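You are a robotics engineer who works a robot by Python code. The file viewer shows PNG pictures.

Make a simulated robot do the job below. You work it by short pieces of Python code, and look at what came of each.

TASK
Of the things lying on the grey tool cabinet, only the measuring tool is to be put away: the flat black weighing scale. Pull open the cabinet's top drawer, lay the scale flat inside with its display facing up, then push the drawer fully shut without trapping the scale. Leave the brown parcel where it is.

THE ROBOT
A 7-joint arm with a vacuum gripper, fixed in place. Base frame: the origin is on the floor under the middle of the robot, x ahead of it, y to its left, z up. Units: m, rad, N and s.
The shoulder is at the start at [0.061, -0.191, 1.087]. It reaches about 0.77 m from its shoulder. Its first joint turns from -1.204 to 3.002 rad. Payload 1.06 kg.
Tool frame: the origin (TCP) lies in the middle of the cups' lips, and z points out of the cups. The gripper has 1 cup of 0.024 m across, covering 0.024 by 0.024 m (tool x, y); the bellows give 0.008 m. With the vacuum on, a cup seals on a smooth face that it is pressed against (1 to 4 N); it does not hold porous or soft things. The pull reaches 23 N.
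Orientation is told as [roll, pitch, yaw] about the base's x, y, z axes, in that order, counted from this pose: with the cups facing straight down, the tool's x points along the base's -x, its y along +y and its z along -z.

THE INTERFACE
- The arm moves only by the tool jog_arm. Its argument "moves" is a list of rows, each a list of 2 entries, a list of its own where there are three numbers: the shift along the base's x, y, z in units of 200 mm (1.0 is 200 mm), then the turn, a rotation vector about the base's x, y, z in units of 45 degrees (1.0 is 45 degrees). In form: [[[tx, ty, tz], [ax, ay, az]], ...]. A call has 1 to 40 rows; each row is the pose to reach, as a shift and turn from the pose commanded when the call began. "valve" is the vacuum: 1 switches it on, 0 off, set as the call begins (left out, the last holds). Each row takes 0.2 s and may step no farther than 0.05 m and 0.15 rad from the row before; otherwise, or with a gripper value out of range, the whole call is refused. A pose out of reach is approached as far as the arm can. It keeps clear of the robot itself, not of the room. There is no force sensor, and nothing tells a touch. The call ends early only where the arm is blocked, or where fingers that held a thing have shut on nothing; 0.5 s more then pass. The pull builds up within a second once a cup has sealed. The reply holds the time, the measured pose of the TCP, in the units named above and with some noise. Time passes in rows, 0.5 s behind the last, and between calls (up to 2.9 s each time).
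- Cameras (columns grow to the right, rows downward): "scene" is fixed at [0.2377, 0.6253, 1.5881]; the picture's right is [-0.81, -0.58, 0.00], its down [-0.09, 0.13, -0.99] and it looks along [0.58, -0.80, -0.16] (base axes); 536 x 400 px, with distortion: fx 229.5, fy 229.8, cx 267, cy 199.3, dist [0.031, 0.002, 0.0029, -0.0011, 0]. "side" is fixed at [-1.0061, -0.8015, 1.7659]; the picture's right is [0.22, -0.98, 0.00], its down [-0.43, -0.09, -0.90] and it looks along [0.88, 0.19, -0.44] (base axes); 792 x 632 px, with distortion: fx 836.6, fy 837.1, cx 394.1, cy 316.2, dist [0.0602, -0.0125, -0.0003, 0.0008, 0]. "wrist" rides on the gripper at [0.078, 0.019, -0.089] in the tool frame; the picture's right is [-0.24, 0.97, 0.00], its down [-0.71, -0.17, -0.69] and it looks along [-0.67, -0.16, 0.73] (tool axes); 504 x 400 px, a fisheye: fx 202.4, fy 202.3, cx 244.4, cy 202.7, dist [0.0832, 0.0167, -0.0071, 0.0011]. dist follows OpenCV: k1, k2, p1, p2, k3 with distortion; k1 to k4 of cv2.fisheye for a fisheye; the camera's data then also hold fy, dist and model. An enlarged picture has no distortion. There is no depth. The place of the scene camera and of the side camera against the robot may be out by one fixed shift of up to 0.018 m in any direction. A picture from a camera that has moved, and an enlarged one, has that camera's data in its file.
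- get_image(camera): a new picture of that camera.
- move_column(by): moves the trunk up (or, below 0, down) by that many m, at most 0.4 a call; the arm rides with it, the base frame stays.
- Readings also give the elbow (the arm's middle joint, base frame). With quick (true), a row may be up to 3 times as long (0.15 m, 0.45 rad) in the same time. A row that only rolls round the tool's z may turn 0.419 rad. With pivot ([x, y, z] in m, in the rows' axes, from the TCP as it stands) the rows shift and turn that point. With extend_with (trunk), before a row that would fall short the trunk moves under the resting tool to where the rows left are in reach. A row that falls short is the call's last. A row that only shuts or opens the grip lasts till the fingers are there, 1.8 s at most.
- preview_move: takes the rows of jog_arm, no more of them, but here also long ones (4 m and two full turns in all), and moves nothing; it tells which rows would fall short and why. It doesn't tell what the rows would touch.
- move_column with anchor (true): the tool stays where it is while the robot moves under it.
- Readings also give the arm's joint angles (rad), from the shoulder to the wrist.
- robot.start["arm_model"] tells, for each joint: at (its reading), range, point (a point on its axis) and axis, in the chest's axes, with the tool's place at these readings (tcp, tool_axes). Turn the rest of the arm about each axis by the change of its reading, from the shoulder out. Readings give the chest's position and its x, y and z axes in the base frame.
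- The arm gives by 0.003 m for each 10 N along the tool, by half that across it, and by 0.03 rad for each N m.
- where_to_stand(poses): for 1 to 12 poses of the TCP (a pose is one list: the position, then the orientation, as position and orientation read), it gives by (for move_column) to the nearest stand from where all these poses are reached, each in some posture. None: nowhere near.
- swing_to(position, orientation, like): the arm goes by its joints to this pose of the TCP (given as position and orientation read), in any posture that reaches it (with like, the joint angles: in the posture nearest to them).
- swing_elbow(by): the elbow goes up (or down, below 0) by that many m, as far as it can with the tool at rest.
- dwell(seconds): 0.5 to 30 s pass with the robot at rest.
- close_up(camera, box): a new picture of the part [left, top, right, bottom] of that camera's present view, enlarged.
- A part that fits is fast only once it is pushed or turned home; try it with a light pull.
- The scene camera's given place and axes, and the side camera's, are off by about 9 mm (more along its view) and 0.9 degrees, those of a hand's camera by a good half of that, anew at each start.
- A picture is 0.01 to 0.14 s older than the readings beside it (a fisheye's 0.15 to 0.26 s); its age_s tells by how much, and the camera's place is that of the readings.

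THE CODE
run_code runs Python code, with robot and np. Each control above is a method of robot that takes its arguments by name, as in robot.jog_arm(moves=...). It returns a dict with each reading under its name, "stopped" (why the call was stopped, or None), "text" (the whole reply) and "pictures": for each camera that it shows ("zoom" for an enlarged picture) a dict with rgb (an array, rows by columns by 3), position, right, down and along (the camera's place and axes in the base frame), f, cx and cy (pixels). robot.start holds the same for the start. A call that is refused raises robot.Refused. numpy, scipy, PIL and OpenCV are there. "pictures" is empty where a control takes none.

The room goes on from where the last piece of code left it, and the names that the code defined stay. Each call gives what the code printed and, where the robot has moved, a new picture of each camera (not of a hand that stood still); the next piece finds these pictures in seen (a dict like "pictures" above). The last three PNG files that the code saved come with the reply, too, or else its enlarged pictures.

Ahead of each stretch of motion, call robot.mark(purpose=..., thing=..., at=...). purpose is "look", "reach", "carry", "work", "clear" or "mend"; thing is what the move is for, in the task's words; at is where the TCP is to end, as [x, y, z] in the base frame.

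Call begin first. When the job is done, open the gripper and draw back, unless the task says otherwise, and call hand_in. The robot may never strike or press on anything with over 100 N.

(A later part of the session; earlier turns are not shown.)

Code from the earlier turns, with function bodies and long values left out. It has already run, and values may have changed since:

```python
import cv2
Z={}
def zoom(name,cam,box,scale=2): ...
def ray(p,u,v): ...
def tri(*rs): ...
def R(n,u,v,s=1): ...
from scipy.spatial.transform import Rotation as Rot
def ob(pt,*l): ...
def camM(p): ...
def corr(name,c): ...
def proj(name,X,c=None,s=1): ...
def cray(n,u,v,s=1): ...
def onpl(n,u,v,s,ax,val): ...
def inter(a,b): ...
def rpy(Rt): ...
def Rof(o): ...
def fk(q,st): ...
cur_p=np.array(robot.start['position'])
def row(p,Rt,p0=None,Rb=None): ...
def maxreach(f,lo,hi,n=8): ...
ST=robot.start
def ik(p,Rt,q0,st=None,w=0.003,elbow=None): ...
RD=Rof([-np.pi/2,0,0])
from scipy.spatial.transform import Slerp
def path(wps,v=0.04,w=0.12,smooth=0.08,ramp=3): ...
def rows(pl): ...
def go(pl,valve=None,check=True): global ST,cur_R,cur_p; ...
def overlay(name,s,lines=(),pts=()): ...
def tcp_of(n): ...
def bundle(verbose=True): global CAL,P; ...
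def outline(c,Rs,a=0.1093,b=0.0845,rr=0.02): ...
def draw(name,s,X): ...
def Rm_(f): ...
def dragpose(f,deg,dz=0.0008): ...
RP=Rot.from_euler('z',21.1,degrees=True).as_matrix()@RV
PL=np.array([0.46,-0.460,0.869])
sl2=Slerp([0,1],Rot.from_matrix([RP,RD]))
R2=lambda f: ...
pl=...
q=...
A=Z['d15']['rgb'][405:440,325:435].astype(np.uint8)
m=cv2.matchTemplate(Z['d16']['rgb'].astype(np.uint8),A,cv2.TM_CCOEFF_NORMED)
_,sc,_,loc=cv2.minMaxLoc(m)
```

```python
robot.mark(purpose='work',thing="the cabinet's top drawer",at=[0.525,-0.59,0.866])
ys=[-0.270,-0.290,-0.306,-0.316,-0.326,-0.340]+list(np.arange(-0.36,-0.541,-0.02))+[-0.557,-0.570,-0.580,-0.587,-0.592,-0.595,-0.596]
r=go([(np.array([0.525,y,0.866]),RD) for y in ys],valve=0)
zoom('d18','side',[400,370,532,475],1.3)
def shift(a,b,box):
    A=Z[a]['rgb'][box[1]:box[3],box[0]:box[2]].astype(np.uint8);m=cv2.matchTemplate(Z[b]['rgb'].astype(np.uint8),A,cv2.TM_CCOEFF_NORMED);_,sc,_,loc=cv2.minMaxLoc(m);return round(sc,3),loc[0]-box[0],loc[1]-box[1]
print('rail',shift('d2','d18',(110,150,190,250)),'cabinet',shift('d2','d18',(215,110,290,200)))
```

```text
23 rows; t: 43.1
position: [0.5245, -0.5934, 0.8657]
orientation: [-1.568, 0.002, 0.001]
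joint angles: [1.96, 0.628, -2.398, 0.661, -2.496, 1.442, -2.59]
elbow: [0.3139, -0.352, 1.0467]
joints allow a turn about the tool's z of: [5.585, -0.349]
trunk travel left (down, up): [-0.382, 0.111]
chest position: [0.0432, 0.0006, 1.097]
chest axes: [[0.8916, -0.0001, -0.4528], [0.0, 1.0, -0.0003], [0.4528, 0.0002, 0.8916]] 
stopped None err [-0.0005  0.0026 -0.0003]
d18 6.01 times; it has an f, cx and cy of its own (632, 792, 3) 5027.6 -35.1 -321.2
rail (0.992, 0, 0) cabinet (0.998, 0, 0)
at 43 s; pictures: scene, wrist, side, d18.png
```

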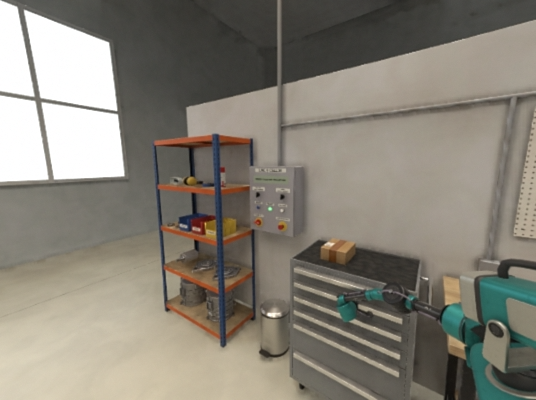

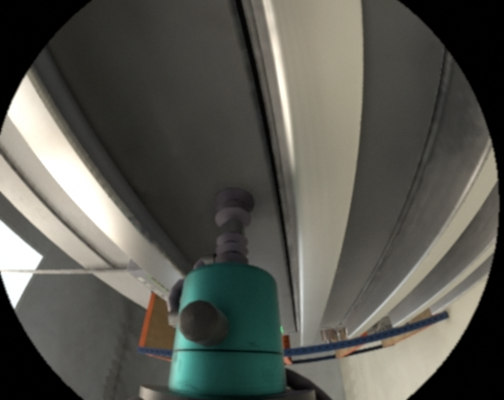

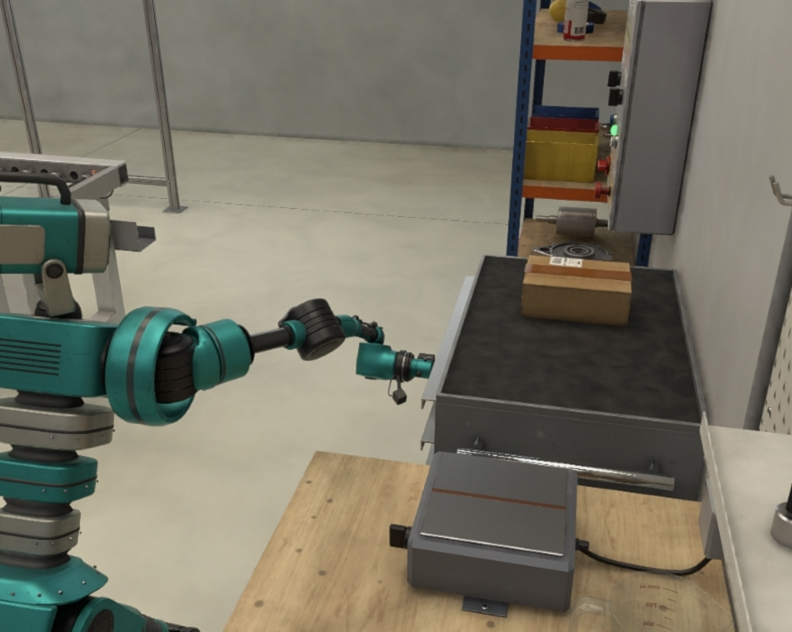

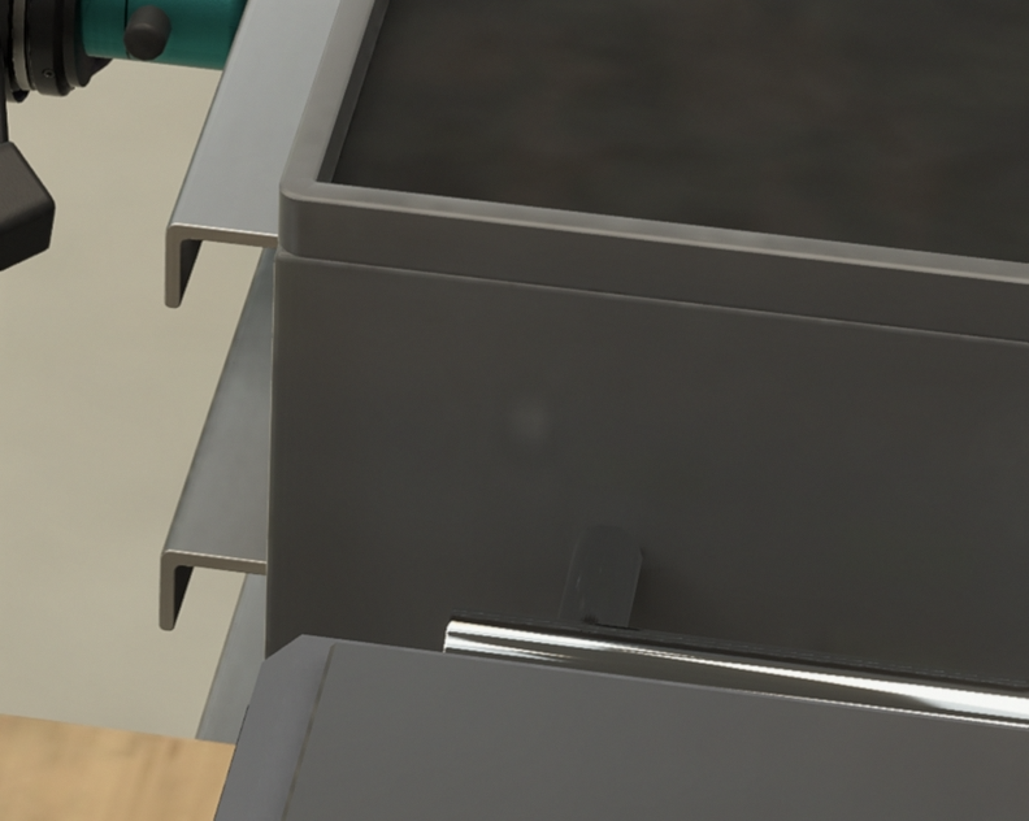

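```python
robot.mark(purpose='clear',thing="the cabinet's top drawer",at=[0.52,-0.44,0.87])
r=go(path([([0.52,-0.44,0.87],RD)],v=0.035,ramp=2),valve=0)
zoom('d19','side',[400,370,532,475],1.3)
zoom('d20','side',[410,240,710,480],1)
zoom('s13','scene',[280,225,440,345],2)
print('rail',shift('d2','d19',(110,150,190,250)),'parcel',shift('d1','d20',(300,35,590,190)))
```

```text
7 rows; t: 44.7
position: [0.5186, -0.438, 0.8713]
orientation: [-1.568, 0.002, 0.001]
joint angles: [2.084, 0.49, -2.407, 1.065, -2.388, 1.861, -2.442]
elbow: [0.3364, -0.3175, 1.0808]
joints allow a turn about the tool's z of: [5.585, -0.524]
trunk travel left (down, up): [-0.382, 0.111]
chest position: [0.0432, 0.0004, 1.097]
chest axes: [[0.8916, -0.0001, -0.4528], [0.0, 1.0, -0.0001], [0.4528, 0.0001, 0.8916]] 
stopped None err [-0.0014  0.002   0.0013]
d19 6.01 times; it has an f, cx and cy of its own (632, 792, 3) 5027.6 -35.1 -321.2
d20 2.64 times; it has an f, cx and cy of its own (632, 792, 3) 2208.7 -38.2 200.9
s13 3.35 times; it has an f, cx and cy of its own (396, 536, 3) 768.7 -38.8 -83.3
rail (0.999, 0, 0) parcel (0.999, 0, 0)
at 45 s; pictures: scene, wrist, side, d19.png, d20.png, s13.png
```

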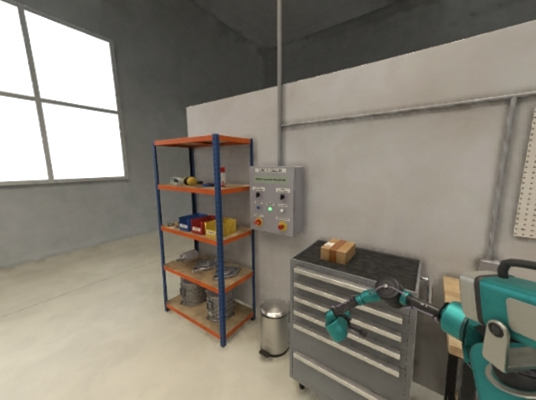

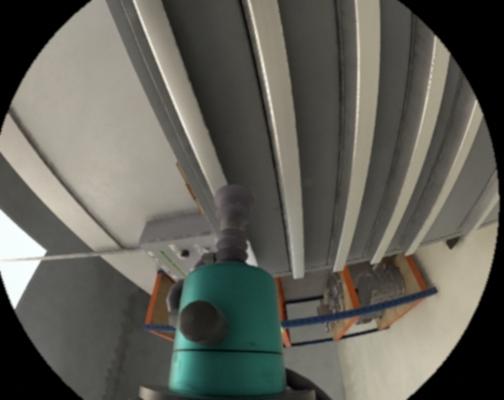

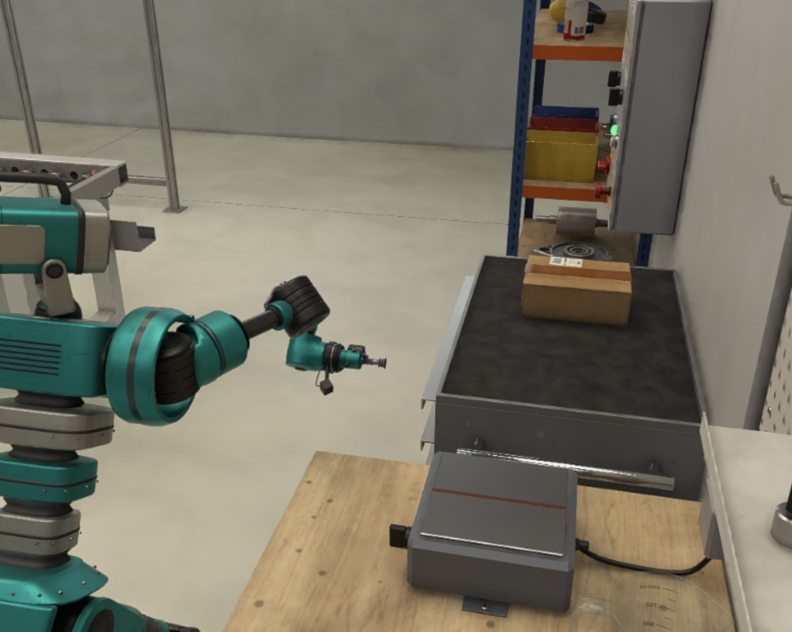

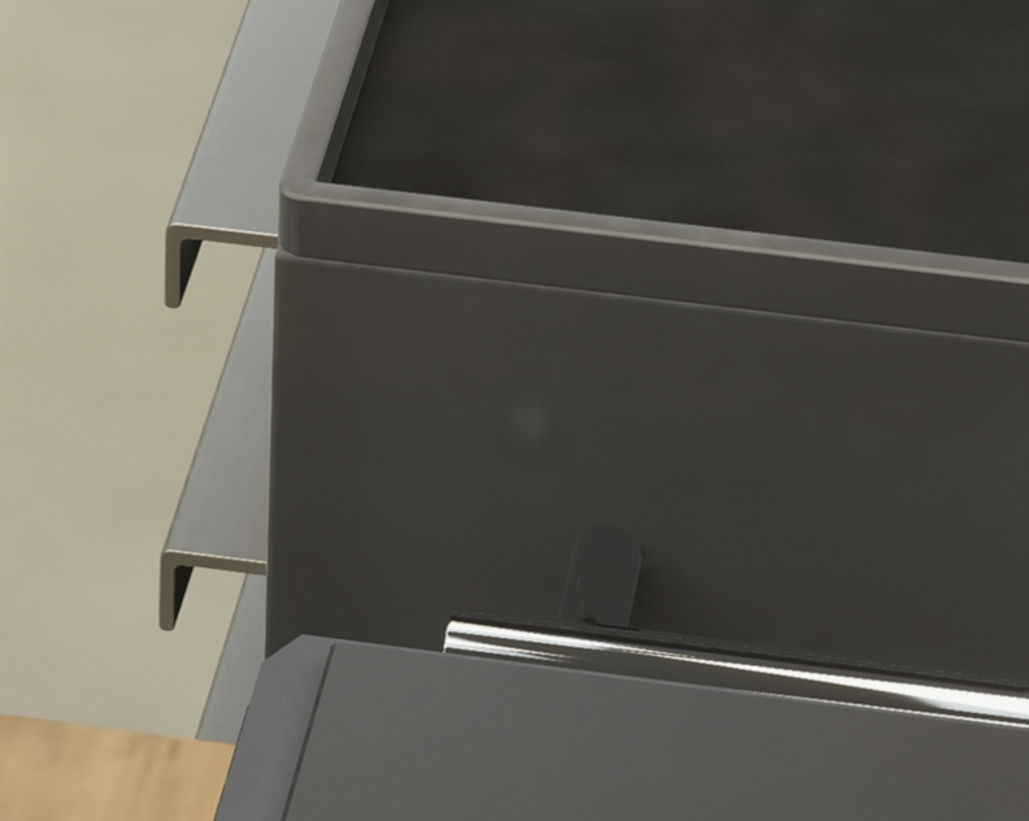

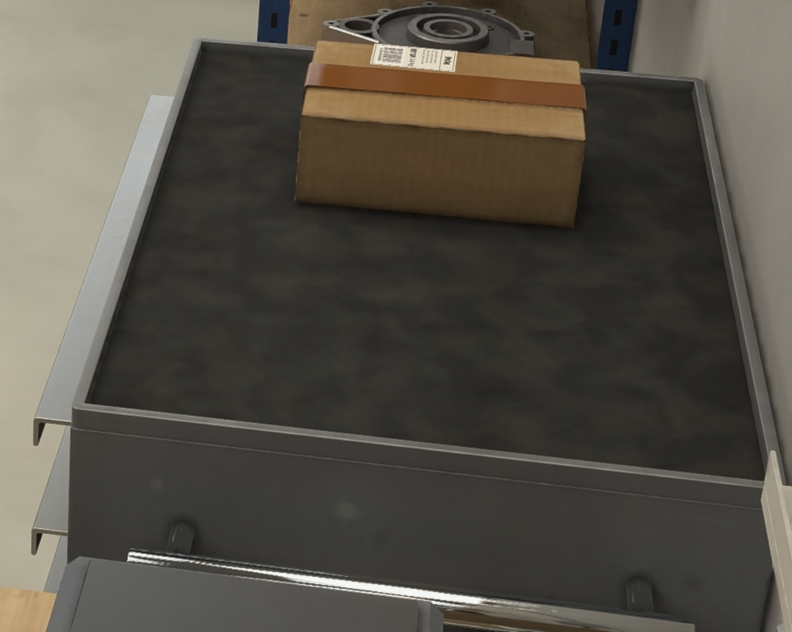

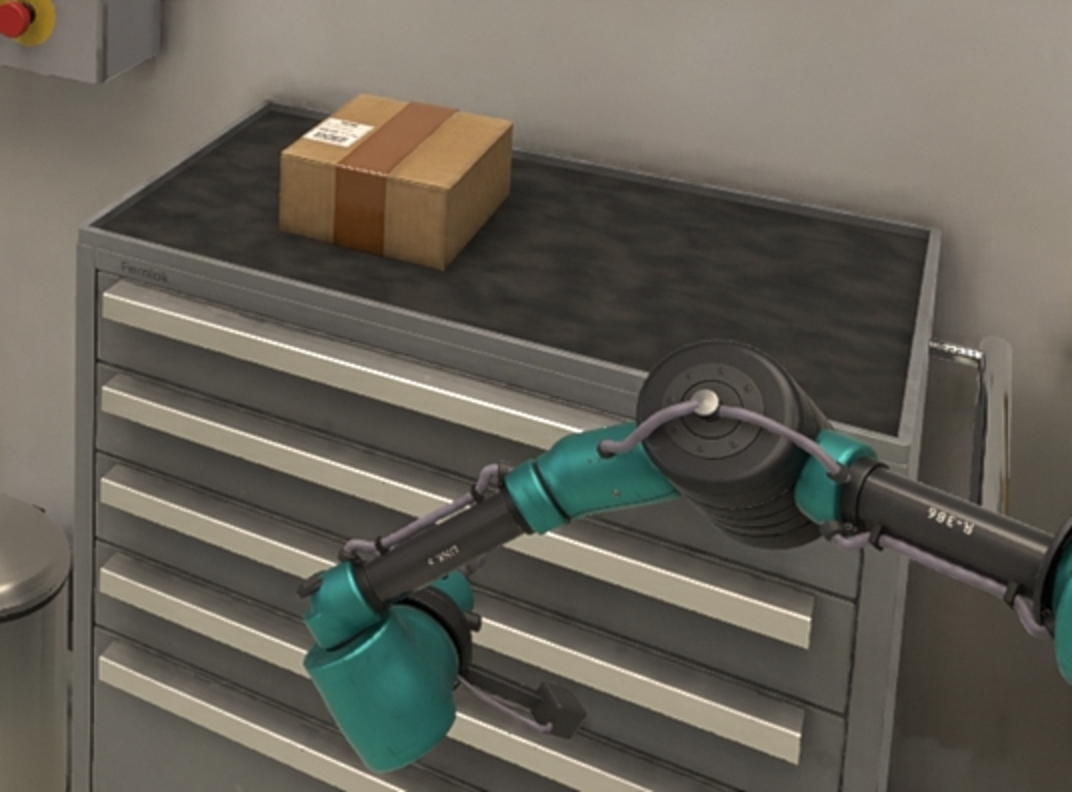

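Request:
hand_in()

```text
Handed in.
```

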